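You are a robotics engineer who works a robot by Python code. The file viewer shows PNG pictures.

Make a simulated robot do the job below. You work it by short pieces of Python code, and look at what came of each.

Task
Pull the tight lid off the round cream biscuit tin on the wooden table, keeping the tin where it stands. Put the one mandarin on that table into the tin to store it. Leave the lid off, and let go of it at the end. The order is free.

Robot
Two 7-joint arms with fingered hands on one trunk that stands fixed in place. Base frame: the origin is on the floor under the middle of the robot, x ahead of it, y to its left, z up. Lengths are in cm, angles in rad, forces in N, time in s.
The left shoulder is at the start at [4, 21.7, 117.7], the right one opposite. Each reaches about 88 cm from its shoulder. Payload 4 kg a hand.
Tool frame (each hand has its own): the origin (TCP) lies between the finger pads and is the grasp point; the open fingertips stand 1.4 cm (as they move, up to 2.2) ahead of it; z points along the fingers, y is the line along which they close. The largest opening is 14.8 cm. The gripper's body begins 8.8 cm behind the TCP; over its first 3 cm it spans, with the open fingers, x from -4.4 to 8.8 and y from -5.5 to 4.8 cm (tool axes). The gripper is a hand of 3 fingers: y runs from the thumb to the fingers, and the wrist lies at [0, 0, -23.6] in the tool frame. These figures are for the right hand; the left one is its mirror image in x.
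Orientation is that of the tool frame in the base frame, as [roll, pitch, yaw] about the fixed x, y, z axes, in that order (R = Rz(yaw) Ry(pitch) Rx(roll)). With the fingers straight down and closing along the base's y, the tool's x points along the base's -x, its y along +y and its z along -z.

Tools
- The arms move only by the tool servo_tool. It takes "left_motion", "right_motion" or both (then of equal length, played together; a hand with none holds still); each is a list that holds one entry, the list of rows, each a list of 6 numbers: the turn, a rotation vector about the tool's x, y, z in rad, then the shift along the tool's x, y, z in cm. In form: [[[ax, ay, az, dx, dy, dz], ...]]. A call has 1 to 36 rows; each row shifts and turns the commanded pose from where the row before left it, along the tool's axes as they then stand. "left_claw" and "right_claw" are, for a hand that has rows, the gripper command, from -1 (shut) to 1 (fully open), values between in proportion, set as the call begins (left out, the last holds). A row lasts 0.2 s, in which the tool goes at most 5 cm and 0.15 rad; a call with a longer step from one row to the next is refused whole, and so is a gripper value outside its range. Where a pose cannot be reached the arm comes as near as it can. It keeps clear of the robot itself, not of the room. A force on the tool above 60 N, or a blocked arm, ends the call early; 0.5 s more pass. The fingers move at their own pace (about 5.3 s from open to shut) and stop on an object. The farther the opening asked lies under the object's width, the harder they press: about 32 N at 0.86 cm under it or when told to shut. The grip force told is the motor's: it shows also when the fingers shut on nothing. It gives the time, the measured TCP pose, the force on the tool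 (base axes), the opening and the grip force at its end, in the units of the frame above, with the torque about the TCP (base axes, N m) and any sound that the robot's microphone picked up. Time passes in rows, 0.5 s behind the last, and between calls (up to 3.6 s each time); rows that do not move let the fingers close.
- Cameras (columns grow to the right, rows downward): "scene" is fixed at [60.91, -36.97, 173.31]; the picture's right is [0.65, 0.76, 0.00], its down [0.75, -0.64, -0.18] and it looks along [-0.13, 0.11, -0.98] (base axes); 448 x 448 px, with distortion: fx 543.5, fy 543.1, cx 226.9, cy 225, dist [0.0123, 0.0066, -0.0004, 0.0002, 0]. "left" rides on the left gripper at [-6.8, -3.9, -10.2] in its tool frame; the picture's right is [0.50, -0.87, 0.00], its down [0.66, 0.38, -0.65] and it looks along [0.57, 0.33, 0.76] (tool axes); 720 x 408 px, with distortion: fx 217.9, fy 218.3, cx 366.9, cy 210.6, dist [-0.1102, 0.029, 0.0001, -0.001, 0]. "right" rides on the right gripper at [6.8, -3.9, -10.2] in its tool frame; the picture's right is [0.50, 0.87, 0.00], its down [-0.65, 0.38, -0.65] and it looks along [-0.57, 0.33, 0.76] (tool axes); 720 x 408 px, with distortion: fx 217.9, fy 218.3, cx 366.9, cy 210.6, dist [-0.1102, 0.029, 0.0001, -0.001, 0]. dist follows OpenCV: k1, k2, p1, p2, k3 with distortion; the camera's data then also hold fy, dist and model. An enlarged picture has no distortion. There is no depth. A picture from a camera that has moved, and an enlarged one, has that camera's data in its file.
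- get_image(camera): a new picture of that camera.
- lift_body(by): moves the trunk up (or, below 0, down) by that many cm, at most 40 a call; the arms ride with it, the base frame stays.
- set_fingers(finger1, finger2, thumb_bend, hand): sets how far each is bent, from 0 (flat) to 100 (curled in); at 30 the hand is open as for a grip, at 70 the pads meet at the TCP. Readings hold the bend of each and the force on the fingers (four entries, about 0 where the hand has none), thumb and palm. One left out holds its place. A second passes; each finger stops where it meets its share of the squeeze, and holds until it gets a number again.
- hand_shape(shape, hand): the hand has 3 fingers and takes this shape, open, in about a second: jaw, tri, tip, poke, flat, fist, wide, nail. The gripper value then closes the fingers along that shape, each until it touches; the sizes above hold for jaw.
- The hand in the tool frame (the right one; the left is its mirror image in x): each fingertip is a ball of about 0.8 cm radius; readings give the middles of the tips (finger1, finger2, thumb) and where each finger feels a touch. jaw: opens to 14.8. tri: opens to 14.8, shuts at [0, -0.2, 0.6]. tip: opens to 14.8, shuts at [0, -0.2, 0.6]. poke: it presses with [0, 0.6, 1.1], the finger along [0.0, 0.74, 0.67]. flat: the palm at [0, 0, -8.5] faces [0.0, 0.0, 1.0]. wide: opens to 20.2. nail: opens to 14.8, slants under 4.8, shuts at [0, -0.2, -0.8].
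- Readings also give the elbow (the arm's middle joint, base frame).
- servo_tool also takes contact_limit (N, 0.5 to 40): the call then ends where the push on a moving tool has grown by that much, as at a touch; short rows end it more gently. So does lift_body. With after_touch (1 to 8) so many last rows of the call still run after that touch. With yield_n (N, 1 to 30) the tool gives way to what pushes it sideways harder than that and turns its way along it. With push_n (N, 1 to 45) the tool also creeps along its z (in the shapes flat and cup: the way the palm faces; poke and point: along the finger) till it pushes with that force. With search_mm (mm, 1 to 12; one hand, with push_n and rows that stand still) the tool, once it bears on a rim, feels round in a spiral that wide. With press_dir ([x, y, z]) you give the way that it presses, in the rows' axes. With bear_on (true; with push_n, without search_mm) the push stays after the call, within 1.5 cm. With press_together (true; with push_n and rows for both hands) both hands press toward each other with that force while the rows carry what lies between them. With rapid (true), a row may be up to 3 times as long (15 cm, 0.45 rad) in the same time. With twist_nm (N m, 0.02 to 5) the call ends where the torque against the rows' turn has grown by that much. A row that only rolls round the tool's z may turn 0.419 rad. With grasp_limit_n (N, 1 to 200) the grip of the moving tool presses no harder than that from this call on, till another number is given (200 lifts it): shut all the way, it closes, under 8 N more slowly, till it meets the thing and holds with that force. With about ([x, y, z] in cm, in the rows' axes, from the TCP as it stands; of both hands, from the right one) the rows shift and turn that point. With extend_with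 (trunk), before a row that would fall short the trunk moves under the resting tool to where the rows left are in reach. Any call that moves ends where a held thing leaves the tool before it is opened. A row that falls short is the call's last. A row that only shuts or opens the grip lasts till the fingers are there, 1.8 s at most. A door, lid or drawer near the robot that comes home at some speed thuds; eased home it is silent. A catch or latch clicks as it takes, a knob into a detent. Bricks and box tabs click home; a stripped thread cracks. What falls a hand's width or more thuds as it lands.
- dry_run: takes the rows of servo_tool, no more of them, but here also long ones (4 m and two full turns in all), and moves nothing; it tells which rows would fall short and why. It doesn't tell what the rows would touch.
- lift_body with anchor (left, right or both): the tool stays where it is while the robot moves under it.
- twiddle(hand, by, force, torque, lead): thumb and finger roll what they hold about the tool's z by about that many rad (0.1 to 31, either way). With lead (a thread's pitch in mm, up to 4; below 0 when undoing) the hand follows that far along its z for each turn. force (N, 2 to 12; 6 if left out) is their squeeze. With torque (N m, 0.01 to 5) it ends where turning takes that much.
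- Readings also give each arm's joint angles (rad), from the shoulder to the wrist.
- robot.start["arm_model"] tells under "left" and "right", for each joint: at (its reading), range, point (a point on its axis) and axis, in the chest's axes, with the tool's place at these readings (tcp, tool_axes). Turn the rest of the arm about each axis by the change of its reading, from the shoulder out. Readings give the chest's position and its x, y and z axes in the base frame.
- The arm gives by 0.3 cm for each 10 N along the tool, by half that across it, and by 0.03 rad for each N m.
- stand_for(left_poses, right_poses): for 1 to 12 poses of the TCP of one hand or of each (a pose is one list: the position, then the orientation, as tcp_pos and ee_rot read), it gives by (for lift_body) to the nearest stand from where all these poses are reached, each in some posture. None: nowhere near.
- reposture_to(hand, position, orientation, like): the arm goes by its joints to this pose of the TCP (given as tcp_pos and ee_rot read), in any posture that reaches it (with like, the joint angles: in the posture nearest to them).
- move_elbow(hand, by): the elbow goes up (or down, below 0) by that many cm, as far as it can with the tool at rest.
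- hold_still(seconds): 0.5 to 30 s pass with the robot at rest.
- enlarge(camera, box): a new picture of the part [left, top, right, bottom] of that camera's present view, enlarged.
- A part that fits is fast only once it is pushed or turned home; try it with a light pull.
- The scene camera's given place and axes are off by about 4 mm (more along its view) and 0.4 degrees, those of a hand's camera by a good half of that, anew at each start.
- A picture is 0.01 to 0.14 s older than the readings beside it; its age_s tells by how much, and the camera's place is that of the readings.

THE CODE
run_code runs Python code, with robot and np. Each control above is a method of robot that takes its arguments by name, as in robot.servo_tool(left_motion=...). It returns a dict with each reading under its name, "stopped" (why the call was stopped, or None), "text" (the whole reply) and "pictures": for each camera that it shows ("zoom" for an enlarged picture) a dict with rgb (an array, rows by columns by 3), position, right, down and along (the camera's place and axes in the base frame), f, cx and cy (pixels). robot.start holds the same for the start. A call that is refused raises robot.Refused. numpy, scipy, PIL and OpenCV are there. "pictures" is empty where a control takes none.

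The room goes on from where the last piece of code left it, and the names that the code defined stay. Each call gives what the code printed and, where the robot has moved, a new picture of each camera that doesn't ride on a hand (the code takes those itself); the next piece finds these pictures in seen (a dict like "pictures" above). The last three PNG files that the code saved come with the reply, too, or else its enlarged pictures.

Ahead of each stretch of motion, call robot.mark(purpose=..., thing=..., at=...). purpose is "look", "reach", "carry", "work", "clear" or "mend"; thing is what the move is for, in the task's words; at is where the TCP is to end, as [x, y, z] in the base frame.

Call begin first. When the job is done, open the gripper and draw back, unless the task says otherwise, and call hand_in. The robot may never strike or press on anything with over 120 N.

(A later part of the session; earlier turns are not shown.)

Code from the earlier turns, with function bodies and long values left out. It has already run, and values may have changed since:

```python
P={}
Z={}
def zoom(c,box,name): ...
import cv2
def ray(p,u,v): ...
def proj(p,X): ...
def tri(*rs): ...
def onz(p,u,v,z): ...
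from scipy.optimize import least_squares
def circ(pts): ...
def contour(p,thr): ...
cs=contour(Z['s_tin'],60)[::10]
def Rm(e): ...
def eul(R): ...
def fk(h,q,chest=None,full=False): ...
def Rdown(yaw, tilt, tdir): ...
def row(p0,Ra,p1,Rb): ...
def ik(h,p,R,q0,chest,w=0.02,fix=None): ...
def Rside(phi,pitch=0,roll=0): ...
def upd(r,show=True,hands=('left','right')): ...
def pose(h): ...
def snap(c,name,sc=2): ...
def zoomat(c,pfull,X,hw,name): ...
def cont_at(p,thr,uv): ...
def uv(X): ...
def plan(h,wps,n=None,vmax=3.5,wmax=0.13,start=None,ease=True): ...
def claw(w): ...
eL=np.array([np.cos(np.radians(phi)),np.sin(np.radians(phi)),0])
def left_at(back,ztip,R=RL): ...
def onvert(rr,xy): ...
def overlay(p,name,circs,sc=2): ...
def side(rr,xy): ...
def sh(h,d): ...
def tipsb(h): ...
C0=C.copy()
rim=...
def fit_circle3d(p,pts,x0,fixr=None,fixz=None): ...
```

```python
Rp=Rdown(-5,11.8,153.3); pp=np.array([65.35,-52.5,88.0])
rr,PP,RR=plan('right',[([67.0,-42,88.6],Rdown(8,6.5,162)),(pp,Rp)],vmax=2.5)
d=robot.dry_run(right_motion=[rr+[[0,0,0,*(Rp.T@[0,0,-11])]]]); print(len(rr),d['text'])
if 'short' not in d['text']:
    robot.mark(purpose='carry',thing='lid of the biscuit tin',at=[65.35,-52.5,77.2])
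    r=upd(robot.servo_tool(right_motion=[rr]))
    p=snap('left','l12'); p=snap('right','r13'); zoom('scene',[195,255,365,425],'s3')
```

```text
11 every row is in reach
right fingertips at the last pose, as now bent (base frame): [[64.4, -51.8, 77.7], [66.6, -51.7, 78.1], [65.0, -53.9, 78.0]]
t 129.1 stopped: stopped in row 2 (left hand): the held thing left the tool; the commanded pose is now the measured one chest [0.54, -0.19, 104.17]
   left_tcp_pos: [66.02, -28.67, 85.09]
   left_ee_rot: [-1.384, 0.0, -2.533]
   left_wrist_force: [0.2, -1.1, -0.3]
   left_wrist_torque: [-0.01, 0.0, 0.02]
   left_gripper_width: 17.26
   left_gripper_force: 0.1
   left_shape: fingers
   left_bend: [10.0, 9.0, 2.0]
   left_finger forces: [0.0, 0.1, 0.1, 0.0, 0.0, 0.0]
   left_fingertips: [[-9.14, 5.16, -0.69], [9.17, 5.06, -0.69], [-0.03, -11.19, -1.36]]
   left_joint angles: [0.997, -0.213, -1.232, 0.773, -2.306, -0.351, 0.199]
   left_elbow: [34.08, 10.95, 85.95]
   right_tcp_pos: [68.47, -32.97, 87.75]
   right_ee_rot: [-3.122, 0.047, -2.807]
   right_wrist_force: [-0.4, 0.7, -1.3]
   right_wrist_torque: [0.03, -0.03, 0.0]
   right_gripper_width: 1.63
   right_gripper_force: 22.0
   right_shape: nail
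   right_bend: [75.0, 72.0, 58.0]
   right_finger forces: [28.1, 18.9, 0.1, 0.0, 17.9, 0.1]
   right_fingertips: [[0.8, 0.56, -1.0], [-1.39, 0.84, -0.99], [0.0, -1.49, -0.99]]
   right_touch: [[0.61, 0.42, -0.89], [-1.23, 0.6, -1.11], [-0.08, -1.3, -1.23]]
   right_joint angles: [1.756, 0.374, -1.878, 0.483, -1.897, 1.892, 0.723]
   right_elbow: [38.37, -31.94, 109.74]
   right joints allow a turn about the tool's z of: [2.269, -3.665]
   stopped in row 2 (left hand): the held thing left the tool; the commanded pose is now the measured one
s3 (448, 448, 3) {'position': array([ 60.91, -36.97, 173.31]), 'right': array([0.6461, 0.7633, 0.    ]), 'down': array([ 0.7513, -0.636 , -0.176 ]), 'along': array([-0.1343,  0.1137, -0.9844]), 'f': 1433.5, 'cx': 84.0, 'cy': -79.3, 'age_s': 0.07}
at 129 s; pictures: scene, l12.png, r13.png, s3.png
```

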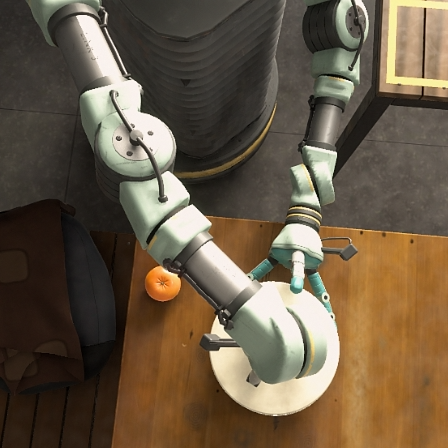

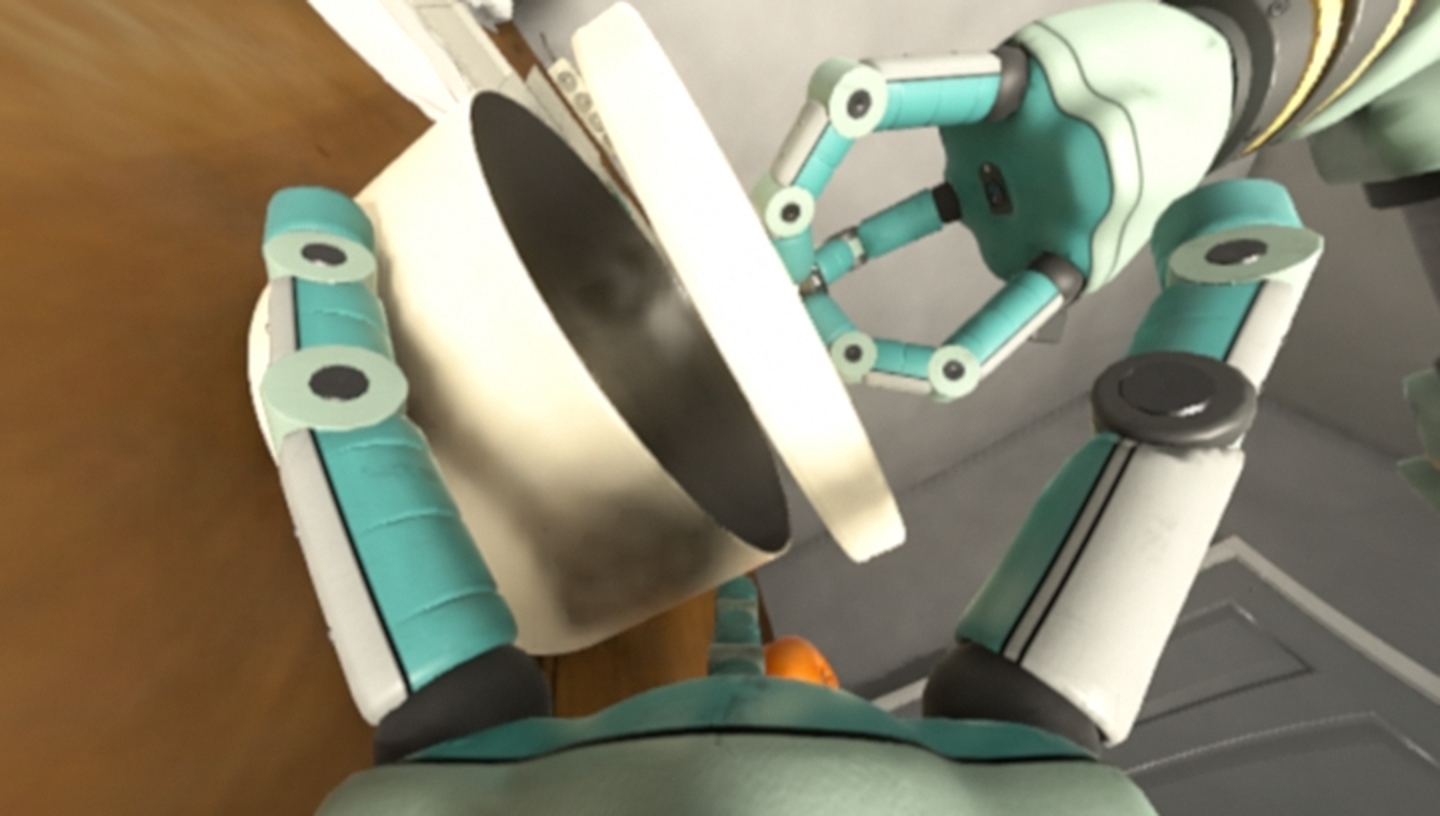

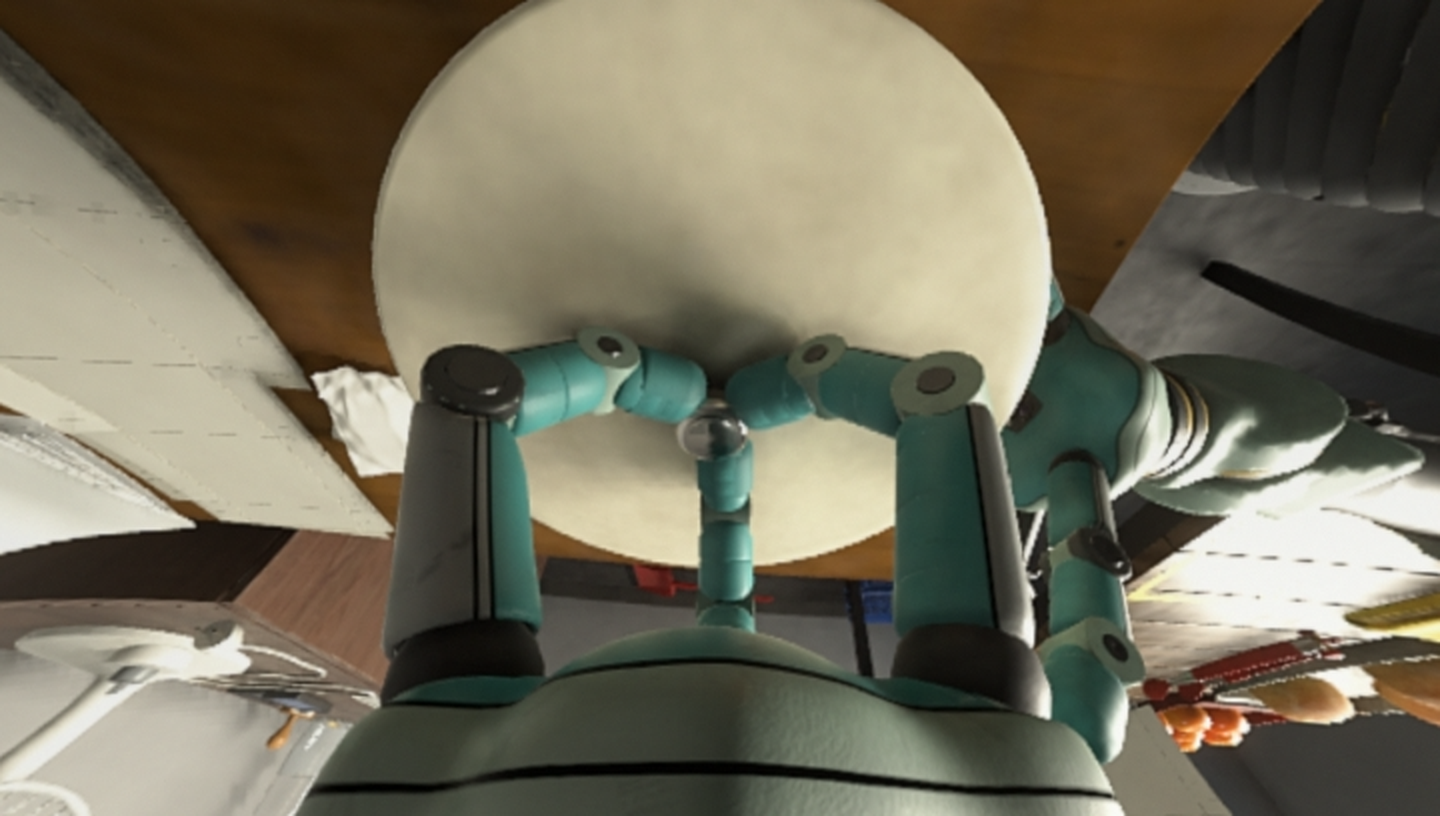

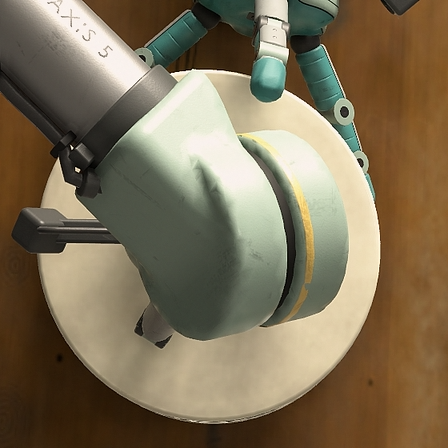

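```python
rr,PP,RR=plan('right',[([67.0,-42,88.6],Rdown(8,6.5,162)),(pp,Rp)],vmax=2.5)
robot.mark(purpose='carry',thing='lid of the biscuit tin',at=[65.35,-52.5,77.2])
r=upd(robot.servo_tool(right_motion=[rr]))
p=snap('left','l13'); p=snap('right','r14'); zoom('scene',[195,255,365,425],'s4')
```

```text
t 131.8 stopped: None chest [0.56, -0.28, 104.12]
   left_tcp_pos: [66.0, -28.46, 85.01]
   left_ee_rot: [-1.383, 0.002, -2.531]
   left_wrist_force: [0.1, 0.5, 0.2]
   left_wrist_torque: [-0.01, 0.0, -0.01]
   left_gripper_width: 17.26
   left_gripper_force: 0.1
   left_shape: fingers
   left_bend: [10.0, 11.0, 2.0]
   left_finger forces: [0.0, 0.1, 0.0, 0.0, 0.1, 0.1]
   left_fingertips: [[-9.12, 5.18, -0.81], [8.99, 5.18, -0.66], [-0.03, -11.19, -1.36]]
   left_joint angles: [0.997, -0.211, -1.234, 0.773, -2.306, -0.354, 0.202]
   left_elbow: [34.08, 10.95, 85.95]
   right_tcp_pos: [65.12, -52.45, 88.05]
   right_ee_rot: [-3.063, 0.192, 3.057]
   right_wrist_force: [0.6, -0.6, -1.5]
   right_wrist_torque: [0.02, 0.01, -0.01]
   right_gripper_width: 1.63
   right_gripper_force: 22.4
   right_shape: nail
   right_bend: [75.0, 72.0, 58.0]
   right_finger forces: [28.2, 18.8, 0.0, 0.0, 17.9, 0.1]
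   right_fingertips: [[0.8, 0.56, -1.0], [-1.39, 0.84, -0.99], [0.0, -1.49, -0.99]]
   right_touch: [[0.55, 0.39, -0.89], [-1.12, 0.58, -1.11], [-0.17, -1.3, -1.22]]
   right_joint angles: [1.778, 0.707, -1.854, 0.583, -1.953, 1.707, 1.005]
   right_elbow: [33.09, -43.24, 109.53]
   right joints allow a turn about the tool's z of: [2.094, -4.014]
s4 (448, 448, 3) {'position': array([ 60.91, -36.97, 173.31]), 'right': array([0.6461, 0.7633, 0.    ]), 'down': array([ 0.7513, -0.636 , -0.176 ]), 'along': array([-0.1343,  0.1137, -0.9844]), 'f': 1433.5, 'cx': 84.0, 'cy': -79.3, 'age_s': 0.041}
at 132 s; pictures: scene, l13.png, r14.png, s4.png
```

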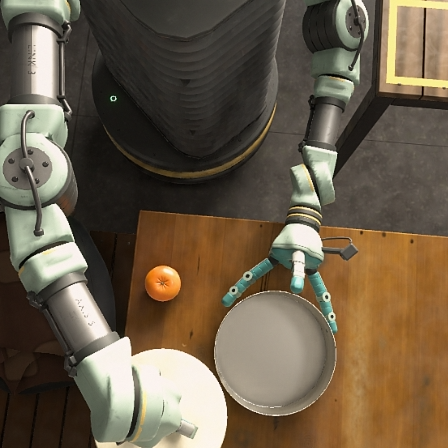

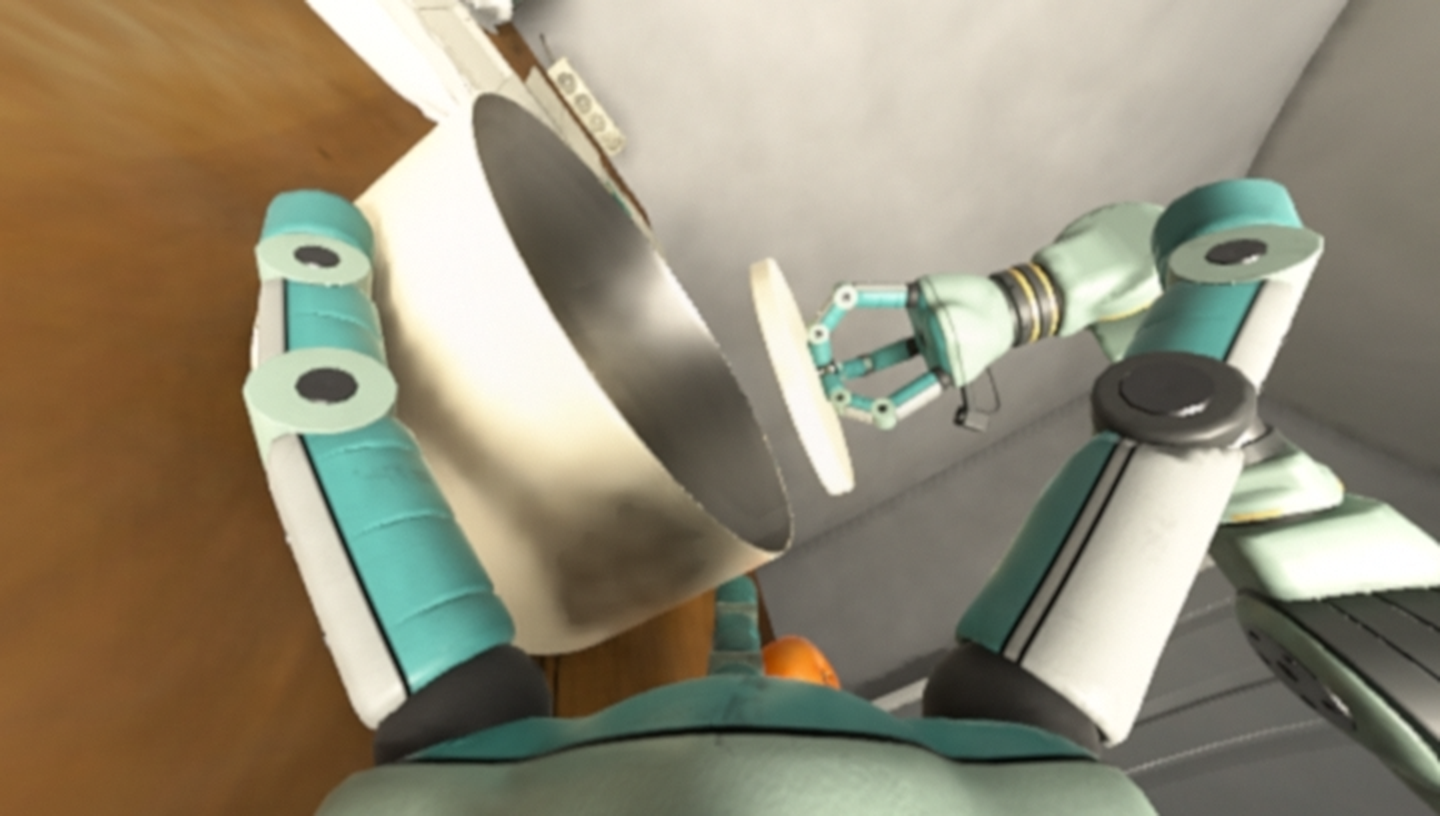

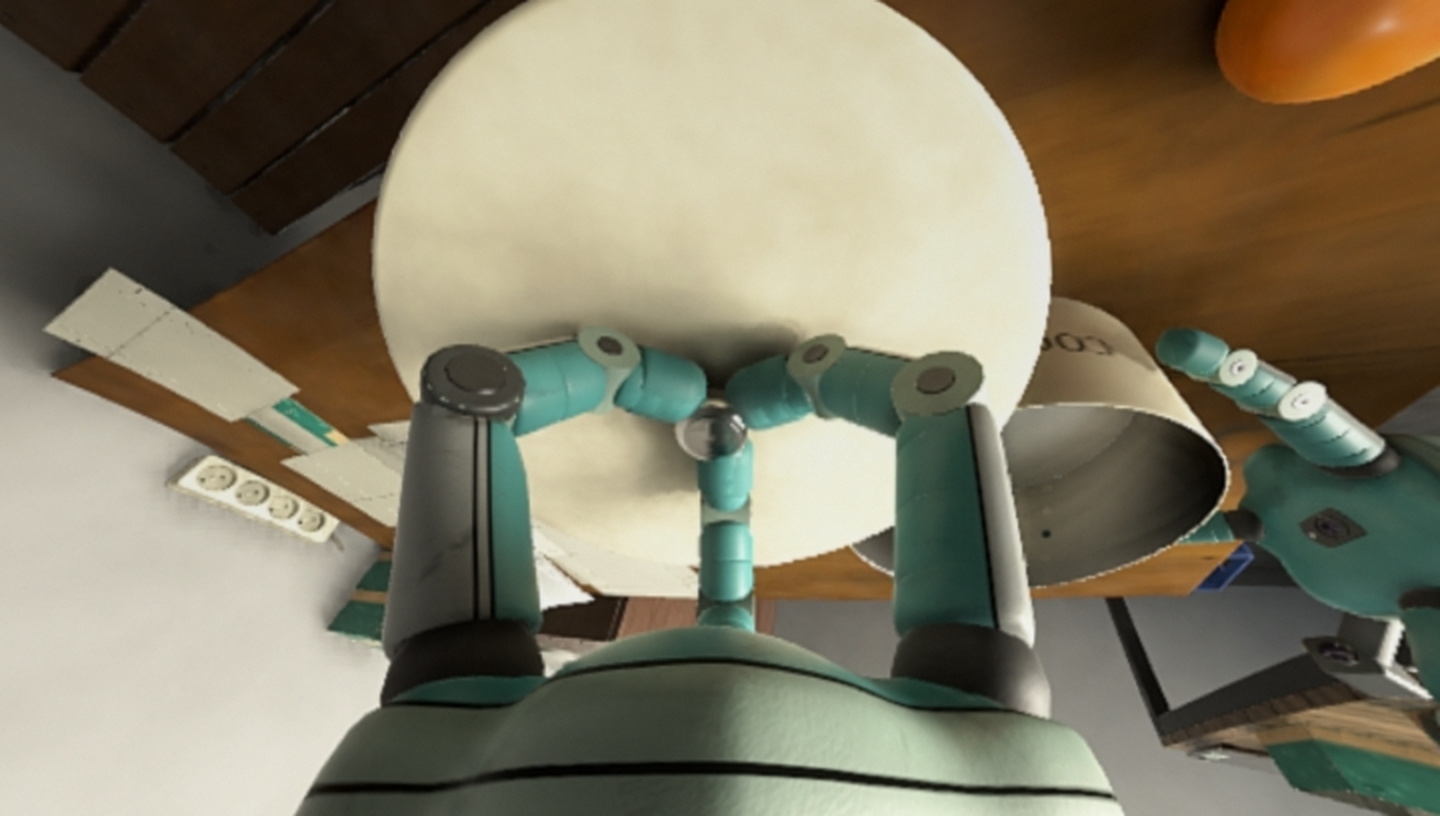

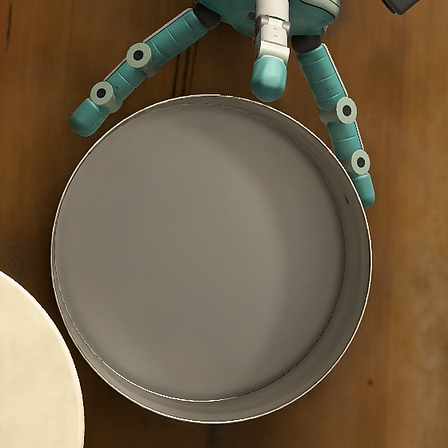

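```python
def tin_scene(p,pts): return circ([onz(p,u,v,84.0) for u,v in pts])
T0=circ([onz(Z['s_tin'],u,v,84.0) for u,v in cs])[0]
T1=tin_scene(Z['s4'],[(51.5,258),(372,258),(212,94.5),(212,421.5)]); print(T0,T1)
C=C0+T1[0][:2]-T0[:2]; print('tin now',C,C-C0)
robot.mark(purpose='mend',thing='biscuit tin',at=[61.5,-23.5,84.0])
r=upd(robot.set_fingers(thumb_bend=100,hand='left'),hands=('left',))
print(tipsb('left'))
p=snap('left','l14'); p=snap('right','r15')
```

```text
[ 67.2  -32.23   9.95] (array([ 69.48, -34.06,   9.71]), np.float64(0.03))
tin now [ 69.84 -33.18] [ 2.28 -1.83]
t 134.0 stopped: None chest [0.56, -0.31, 104.12]
   left_tcp_pos: [65.84, -28.65, 85.29]
   left_ee_rot: [-1.383, 0.004, -2.533]
   left_wrist_force: [1.6, -1.6, 1.7]
   left_mean force: [0.35, -0.35, 0.26]
   left_wrist_torque: [0.12, 0.03, -0.02]
   left_gripper_width: 8.47
   left_gripper_force: 3.6
   left_shape: fingers
   left_bend: [9.0, 10.0, 98.0]
   left_finger forces: [0.8, 0.8, 0.1, 0.0, 4.8, 0.0]
   left_fingertips: [[-9.24, 5.37, -0.79], [9.08, 5.22, -0.7], [0.01, 2.82, -3.93]]
   left_touch: [[-8.54, 5.28, -0.51], [8.01, 4.96, -1.2], [-0.07, 0.94, -4.51]]
   left_joint angles: [0.997, -0.209, -1.227, 0.782, -2.306, -0.346, 0.192]
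   left_elbow: [33.79, 11.48, 86.06]
[[ 73.57 -23.54  79.9 ]
 [ 58.57 -34.06  79.99]
 [ 63.94 -25.91  81.79]]
at 134 s; pictures: scene, l14.png, r15.png
```

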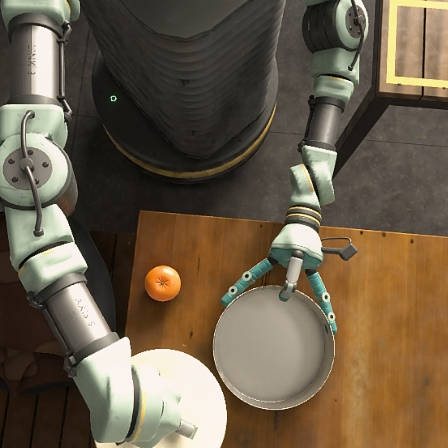

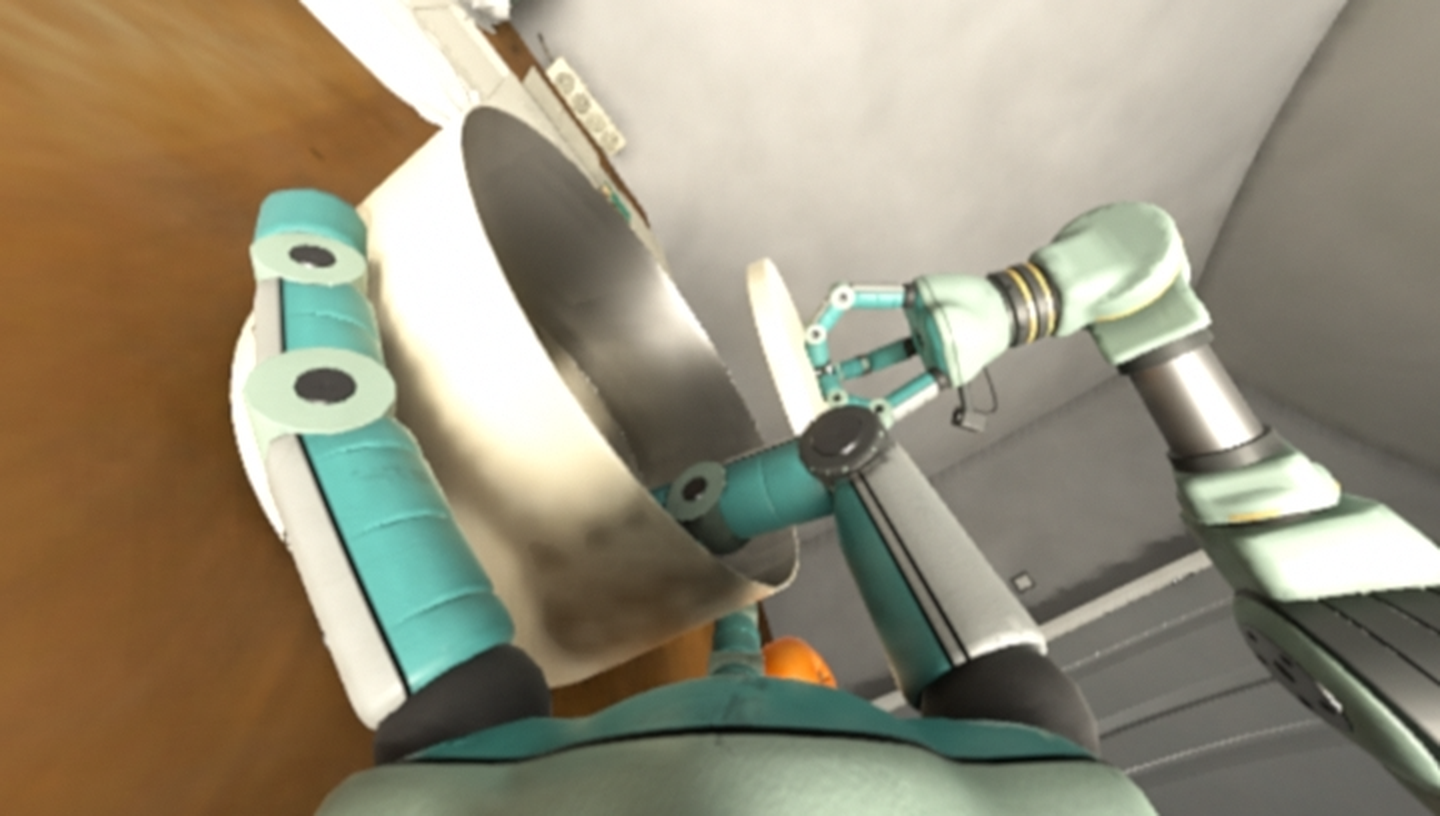

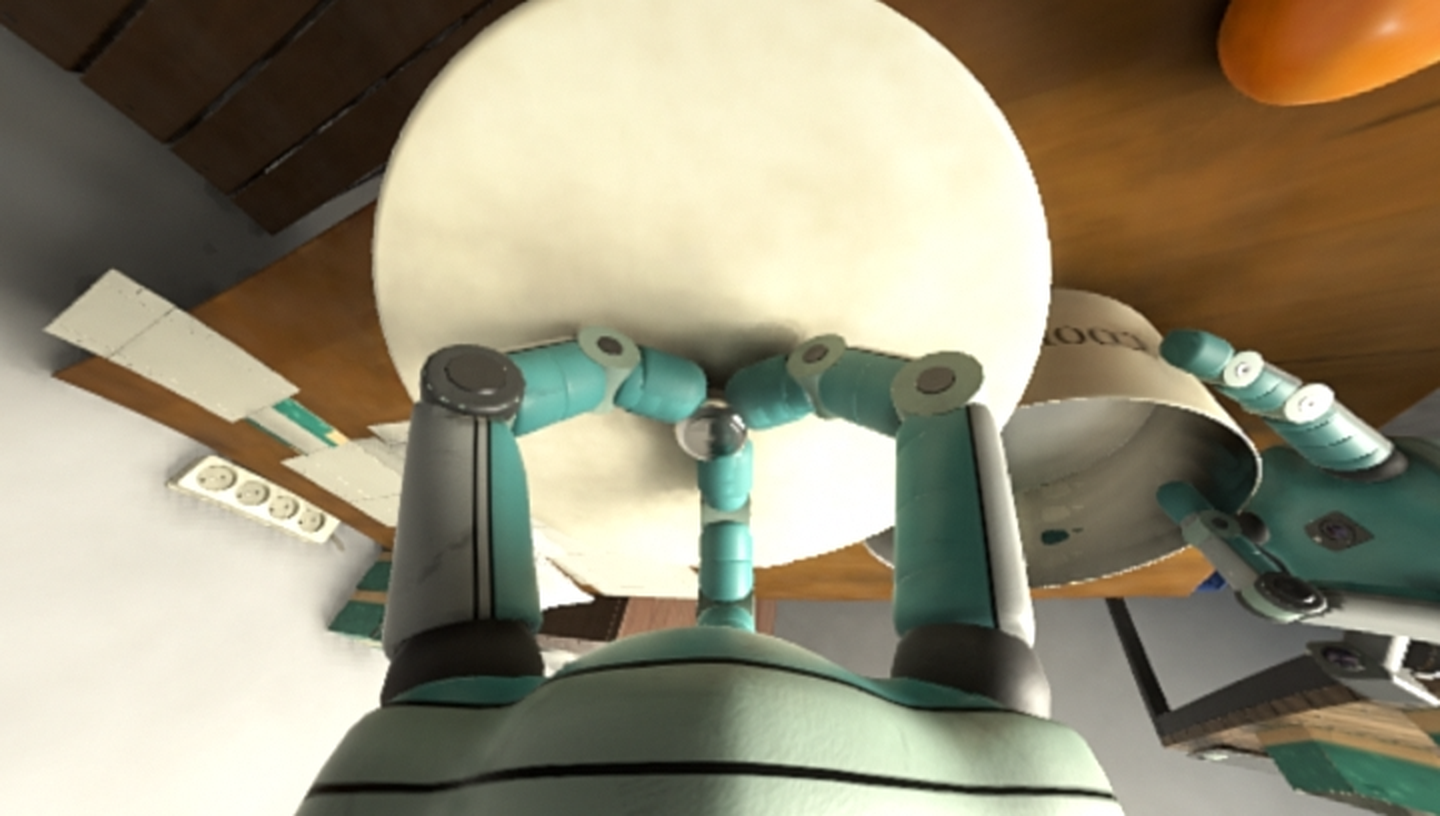

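```python
def tin_now():
    p=zoom('scene',[195,255,365,425],'s5'); a=p['rgb'].astype(float)
    sat=(a[...,0]-a[...,2])/(a[...,0]+1); m=(sat<0.45).astype(np.uint8)
    m=cv2.morphologyEx(m,cv2.MORPH_CLOSE,np.ones((5,5),np.uint8))
    c0=np.array([211,228.]); pts=[]
    for t in np.radians(np.arange(0,360,4)):
        e=np.array([np.cos(t),np.sin(t)])
        for rr_ in np.arange(125,200,0.5):
            u,v=(c0+rr_*e).round().astype(int)
            if not m[v,u]: pts.append(onz(p,*(c0+(rr_-.5)*e),84.0)[:2]); break
    pts=np.array(pts)
    r=least_squares(lambda q:np.linalg.norm(pts-q[:2],axis=1)-q[2],[*pts.mean(0),9.7],loss='cauchy',f_scale=0.05)
    print('tin',r.x.round(2),len(pts),'off',(r.x[:2]-T0[:2]).round(2)); return r.x[:2]-T0[:2]
off=tin_now()
assert np.linalg.norm(off)<3
robot.mark(purpose='mend',thing='biscuit tin',at=(pose('left')[0]-np.r_[off,0]).round(1).tolist())
rl,_,_=plan('left',[(pose('left')[0]-np.r_[off,0],None)],n=8)
r=upd(robot.servo_tool(left_motion=[rl],contact_limit=12),hands=('left',))
off=tin_now()
```

```text
s5 (448, 448, 3) {'position': array([ 60.91, -36.97, 173.31]), 'right': array([0.6461, 0.7633, 0.    ]), 'down': array([ 0.7513, -0.636 , -0.176 ]), 'along': array([-0.1343,  0.1137, -0.9844]), 'f': 1433.5, 'cx': 84.0, 'cy': -79.3, 'age_s': 0.08}
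tin [ 68.64 -33.71   9.75] 87 off [ 1.44 -1.48]
t 135.3 stopped: stopped in row 5 (left hand): the held thing left the tool; the commanded pose is now the measured one chest [0.57, -0.29, 104.12]
   left_tcp_pos: [64.99, -27.81, 85.24]
   left_ee_rot: [-1.383, 0.001, -2.531]
   left_wrist_force: [1.3, -1.4, 1.5]
   left_wrist_torque: [0.03, 0.06, 0.04]
   left_gripper_width: 8.41
   left_gripper_force: 2.0
   left_shape: fingers
   left_bend: [7.0, 10.0, 100.0]
   left_finger forces: [0.6, 0.0, 0.0, 0.1, 3.0, 0.0]
   left_fingertips: [[-9.2, 5.36, -0.76], [9.08, 5.22, -0.7], [-0.06, 2.88, -3.37]]
   left_touch: [[-7.41, 4.84, -2.31], -, [-0.12, 0.91, -4.29]]
   left_joint angles: [0.949, -0.169, -1.175, 0.894, -2.313, -0.276, 0.099]
   left_elbow: [33.79, 12.68, 84.54]
   left joints allow a turn about the tool's z of: [3.491, -2.967]
   stopped in row 5 (left hand): the held thing left the tool; the commanded pose is now the measured one
s5 (448, 448, 3) {'position': array([ 60.91, -36.97, 173.31]), 'right': array([0.6461, 0.7633, 0.    ]), 'down': array([ 0.7513, -0.636 , -0.176 ]), 'along': array([-0.1343,  0.1137, -0.9844]), 'f': 1433.5, 'cx': 84.0, 'cy': -79.3, 'age_s': 0.087}
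tin [ 67.87 -32.87   9.75] 86 off [ 0.67 -0.64]
at 135 s; pictures: scene, s5.png
```

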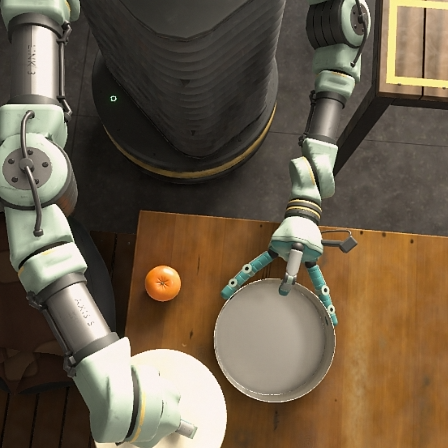

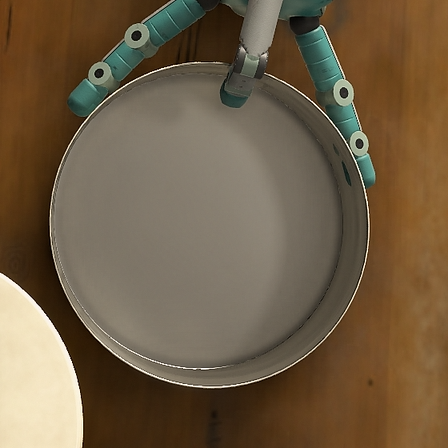

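```python
rl,_,_=plan('left',[(pose('left')[0]-np.r_[off,0],None)],n=5)
r=upd(robot.servo_tool(left_motion=[rl],contact_limit=12),show=False); print(r['stopped'])
pback=pose('left')[0]+eL*8+[0,0,6]
robot.mark(purpose='clear',thing='biscuit tin',at=pback.round(1).tolist())
r=upd(robot.set_fingers(finger1=5,finger2=5,thumb_bend=25,hand='left'),hands=('left',))
off=tin_now(); print(tipsb('left'))
if np.linalg.norm(off)<0.5 and tipsb('left')[2,2]>86:
    rl,_,_=plan('left',[(pback,None)],n=9)
    rr,_,_=plan('right',[([65.4,-52.6,79.5],Rp)],n=9)
    d=robot.dry_run(left_motion=[rl],right_motion=[rr]); print(d['text'])
    robot.mark(purpose='carry',thing='lid of the biscuit tin',at=[65.4,-52.6,77.0])
    r=upd(robot.servo_tool(left_motion=[rl],right_motion=[rr]),show=False); print(r['stopped'])
    if not r['stopped']:
        r=upd(robot.servo_tool(right_motion=[[sh('right',[0,0,-0.22])]*12],contact_limit=4,grasp_limit_n=10))
    p=snap('left','l15'); p=snap('right','r16')
```

```text
stopped in row 3 (left hand): the held thing left the tool; the commanded pose is now the measured one
t 137.6 stopped: None chest [0.56, -0.28, 104.12]
   left_tcp_pos: [64.77, -27.4, 85.32]
   left_ee_rot: [-1.383, 0.001, -2.531]
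   left_wrist_force: [-0.5, 0.5, 0.0]
   left_mean force: [0.24, -0.24, 0.3]
   left_wrist_torque: [-0.01, 0.0, 0.0]
   left_gripper_width: 15.08
   left_gripper_force: 0.1
   left_shape: fingers
   left_bend: [5.0, 5.0, 28.0]
   left_finger forces: [0.0, 0.1, 0.1, 0.1, 0.0, 0.0]
   left_fingertips: [[-9.5, 5.54, -1.04], [9.55, 5.45, -1.1], [0.0, -8.01, 0.53]]
   left_joint angles: [0.937, -0.159, -1.159, 0.925, -2.314, -0.255, 0.073]
   left_elbow: [33.19, 13.61, 84.06]
s5 (448, 448, 3) {'position': array([ 60.91, -36.97, 173.31]), 'right': array([0.6461, 0.7633, 0.    ]), 'down': array([ 0.7513, -0.636 , -0.176 ]), 'along': array([-0.1343,  0.1137, -0.9844]), 'f': 1433.5, 'cx': 84.0, 'cy': -79.3, 'age_s': 0.069}
tin [ 67.63 -32.68   9.75] 86 off [ 0.43 -0.45]
[[ 72.57 -21.96  79.69]
 [ 56.91 -32.82  79.75]
 [ 64.2  -26.61  93.29]]
at 138 s; pictures: scene, s5.png
```

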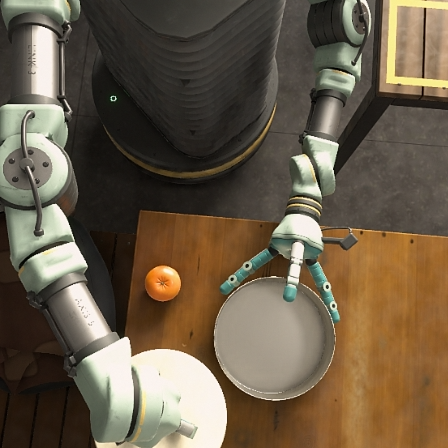

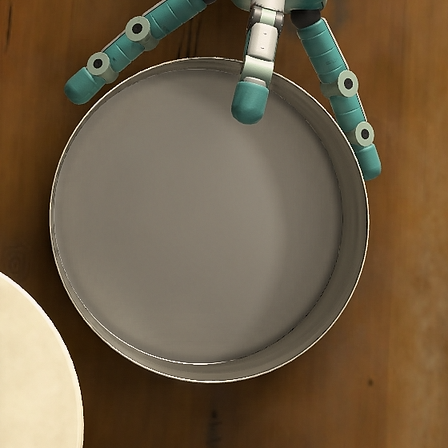

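```python
C=C0+off
rl,_,_=plan('left',[(pback,None)],n=9)
rr,_,_=plan('right',[([65.5,-52.35,79.5],Rp)],n=9)
d=robot.dry_run(left_motion=[rl],right_motion=[rr]); print(d['text'])
assert 'short' not in d['text']
robot.mark(purpose='carry',thing='lid of the biscuit tin',at=[65.5,-52.35,77.0])
r=upd(robot.servo_tool(left_motion=[rl],right_motion=[rr]),show=False); print(r['stopped'])
if not r['stopped']:
    r=upd(robot.servo_tool(right_motion=[[sh('right',[0,0,-0.22])]*12],contact_limit=5,grasp_limit_n=10))
p=snap('left','l15'); p=snap('right','r16')
```

```text
every row is in reach
left fingertips at the last pose, as now bent (base frame): [[68.0, -15.5, 85.7], [52.5, -26.4, 85.7], [59.7, -20.1, 99.2]]
right fingertips at the last pose, as now bent (base frame): [[64.7, -51.7, 80.3], [66.9, -51.6, 80.8], [65.3, -53.7, 80.7]]
None
t 143.5 stopped: stopped in row 12 (right hand): the force on the tool changed by as much as was asked; the commanded pose now lies on the row's line, as far along as the tool got chest [0.47, -0.24, 104.12]
   left_tcp_pos: [60.24, -21.02, 91.32]
   left_ee_rot: [-1.383, 0.001, -2.531]
   left_wrist_force: [0.0, -0.3, -0.3]
   left_wrist_torque: [0.0, 0.03, 0.02]
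   left_gripper_width: 15.67
   left_gripper_force: 0.1
   left_shape: fingers
   left_bend: [5.0, 5.0, 9.0]
   left_finger forces: [0.1, 0.0, 0.0, 0.0, 0.0, 0.0]
   left_fingertips: [[-9.5, 5.54, -1.04], [9.55, 5.45, -1.1], [0.0, -8.77, 0.28]]
   left_joint angles: [0.717, -0.033, -0.817, 1.496, -2.527, 0.267, -0.211]
   left_elbow: [29.5, 18.19, 78.11]
   right_tcp_pos: [65.57, -52.23, 77.52]
   right_ee_rot: [-3.065, 0.181, 3.065]
   right_wrist_force: [0.3, -0.2, 1.6]
   right_wrist_torque: [0.13, 0.23, 0.0]
   right_gripper_width: 1.68
   right_gripper_force: 9.9
   right_shape: nail
   right_bend: [75.0, 71.0, 58.0]
   right_finger forces: [16.7, 12.2, 0.1, 0.1, 9.7, 0.0]
   right_fingertips: [[0.8, 0.56, -1.0], [-1.55, 0.77, -0.86], [-0.04, -1.7, -0.9]]
   right_touch: [[0.97, 0.46, -0.63], [-1.17, 0.61, -0.9], [-0.13, -1.3, -1.09]]
   right_joint angles: [1.569, 0.682, -1.778, 0.524, -1.895, 1.515, 1.058]
   right_elbow: [34.55, -42.34, 103.5]
   right joints allow a turn about the tool's z of: [1.92, -4.014]
   stopped in row 12 (right hand): the force on the tool changed by as much as was asked; the commanded pose now lies on the row's line, as far along as the tool got
at 144 s; pictures: scene, l15.png, r16.png
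```

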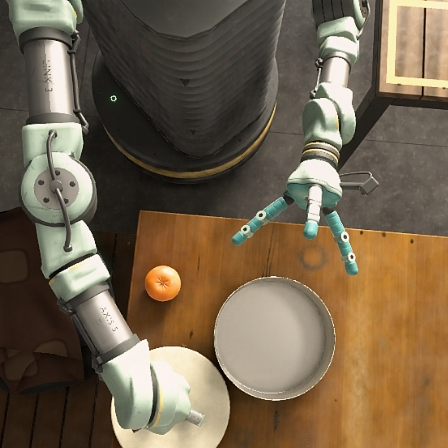

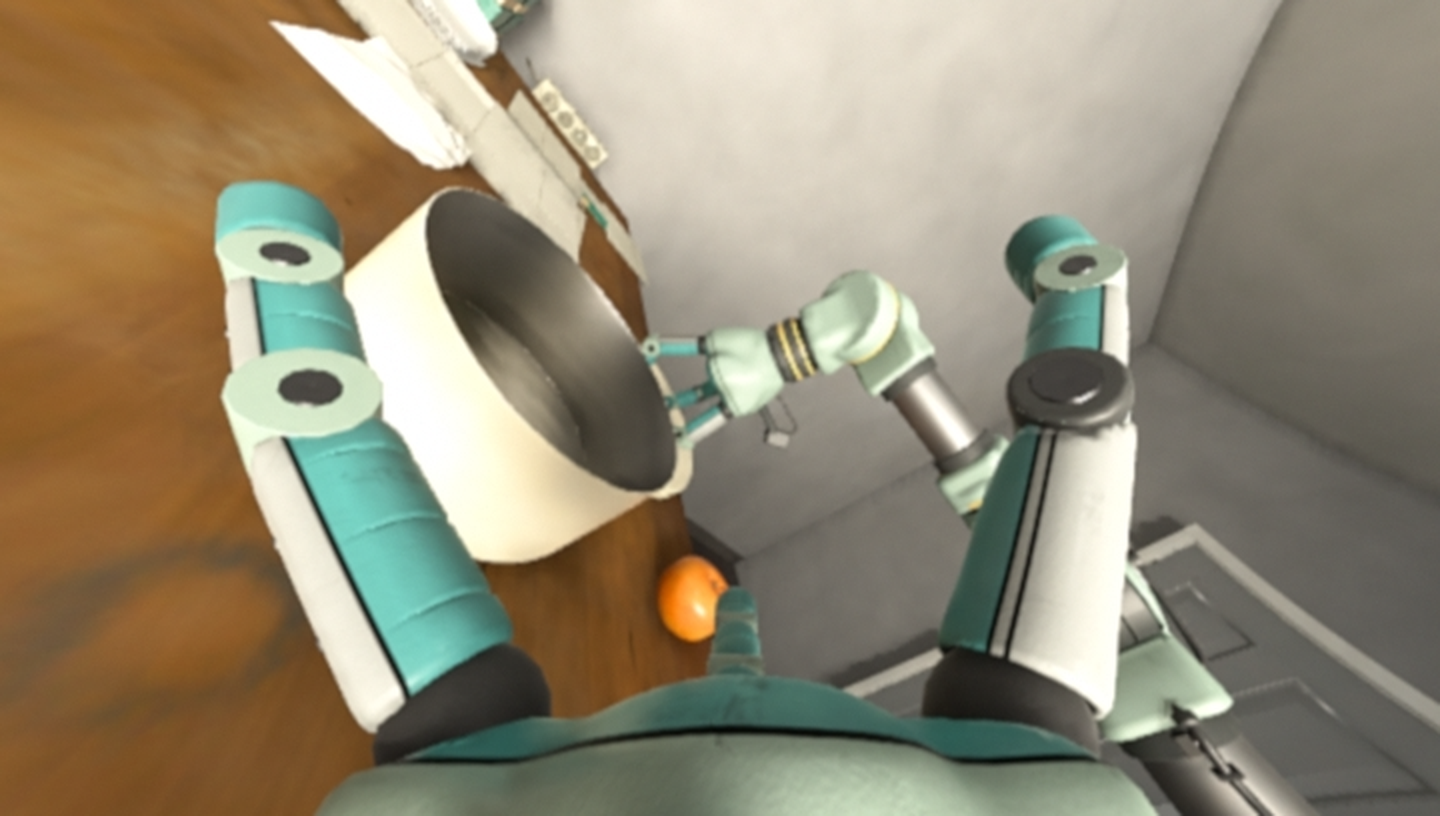

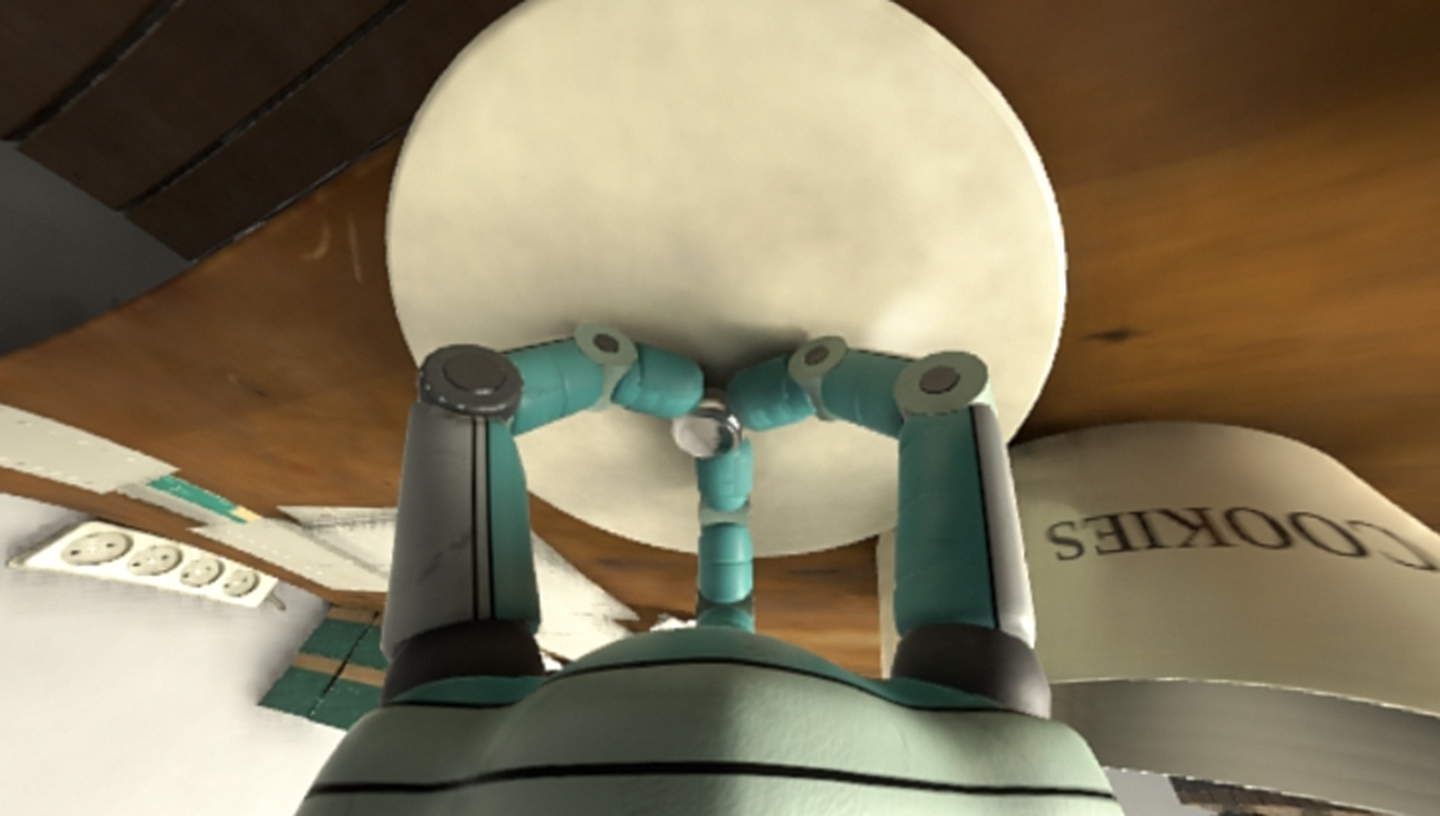

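```python
robot.mark(purpose='clear',thing='lid of the biscuit tin',at=[62,-50.5,84])
rr,_,_=plan('right',[([65.1,-52.1,80.3],None),([62,-50.5,84.5],Rdown(0,9,158))],vmax=2.2)
r=upd(robot.servo_tool(right_motion=[[sh('right',[0,0,-0.1])]+[[0]*6]*5+rr],right_claw=claw(4.0)),hands=('right',))
M=np.array([49.0,-40.8,78.1]); Rg=Rdown(5,4,170)
if not r['stopped']:
    robot.mark(purpose='reach',thing='mandarin',at=[49.0,-40.8,78.0])
    upd(robot.hand_shape(shape='tri',hand='right'),show=False)
    rr,_,_=plan('right',[([55,-45.5,86],Rdown(3,6,164)),([48.6,-40.8,84.5],Rg)],vmax=2.5)
    d=robot.dry_run(right_motion=[rr]); print(d['text']); assert 'short' not in d['text']
    r=upd(robot.servo_tool(right_motion=[rr],right_claw=claw(9.0)),hands=('right',))
p=snap('left','l16'); zoomat('left',p,M,60,'l16m'); p=snap('right','r17'); zoomat('right',p,M,90,'r17m')
```

```text
t 147.0 stopped: None chest [0.47, -0.25, 104.12]
   right_tcp_pos: [61.88, -50.66, 84.4]
   right_ee_rot: [-3.079, 0.156, 3.141]
   right_wrist_force: [0.4, -0.6, -0.2]
   right_wrist_torque: [0.0, -0.02, 0.01]
   right_gripper_width: 3.96
   right_gripper_force: 0.0
   right_shape: nail
   right_bend: [63.0, 64.0, 52.0]
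   right_finger forces: [0.0, 0.0, 0.1, 0.0, 0.1, 0.0]
   right_fingertips: [[2.5, 1.45, -0.8], [-2.42, 1.38, -0.78], [0.03, -2.79, -0.77]]
   right_joint angles: [1.758, 0.853, -1.841, 0.918, -1.97, 1.66, 1.129]
   right_elbow: [30.02, -47.43, 108.33]
   right joints allow a turn about the tool's z of: [1.92, -4.014]
every row is in reach
right fingertips at the last pose, as now bent (base frame): [[41.5, -37.4, 83.3], [55.4, -36.2, 84.3], [49.5, -48.9, 84.0]]
t 150.5 stopped: None chest [0.42, -0.25, 104.12]
   right_tcp_pos: [48.63, -40.72, 84.54]
   right_ee_rot: [-3.131, 0.072, -3.053]
   right_wrist_force: [-0.2, -0.2, 0.3]
   right_wrist_torque: [0.01, -0.06, -0.02]
   right_gripper_width: 8.96
   right_gripper_force: 0.0
   right_shape: tri
   right_bend: [46.0, 46.0, 46.0]
   right_finger forces: [0.0, 0.0, 0.1, 0.1, 0.0, 0.0]
   right_fingertips: [[4.53, 2.56, 0.53], [-4.56, 2.57, 0.62], [-0.05, -5.35, 0.64]]
   right_joint angles: [1.859, 1.127, -1.836, 1.74, -2.061, 1.796, 1.52]
   right_elbow: [21.68, -53.5, 108.48]
   right joints allow a turn about the tool's z of: [1.571, -4.538]
l16m (411, 720, 3) {'position': array([59.69, -8.48, 93.32]), 'right': array([-0.5048, -0.1542,  0.8493]), 'down': array([-0.8632,  0.0924, -0.4963]), 'along': array([-0.0019, -0.9837, -0.1798]), 'f': 1227.9, 'cx': 453.8, 'cy': -291.2, 'age_s': 0.026}
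r17m (411, 720, 3) {'position': array([ 41.37, -45.16,  94.38]), 'right': array([-0.5722,  0.8188, -0.0466]), 'down': array([0.5707, 0.4384, 0.6943]), 'along': array([ 0.589 ,  0.3707, -0.7181]), 'f': 830.7, 'cx': 362.8, 'cy': 450.6, 'age_s': 0.039}
at 151 s; pictures: scene, l16m.png, r17.png, r17m.png
```

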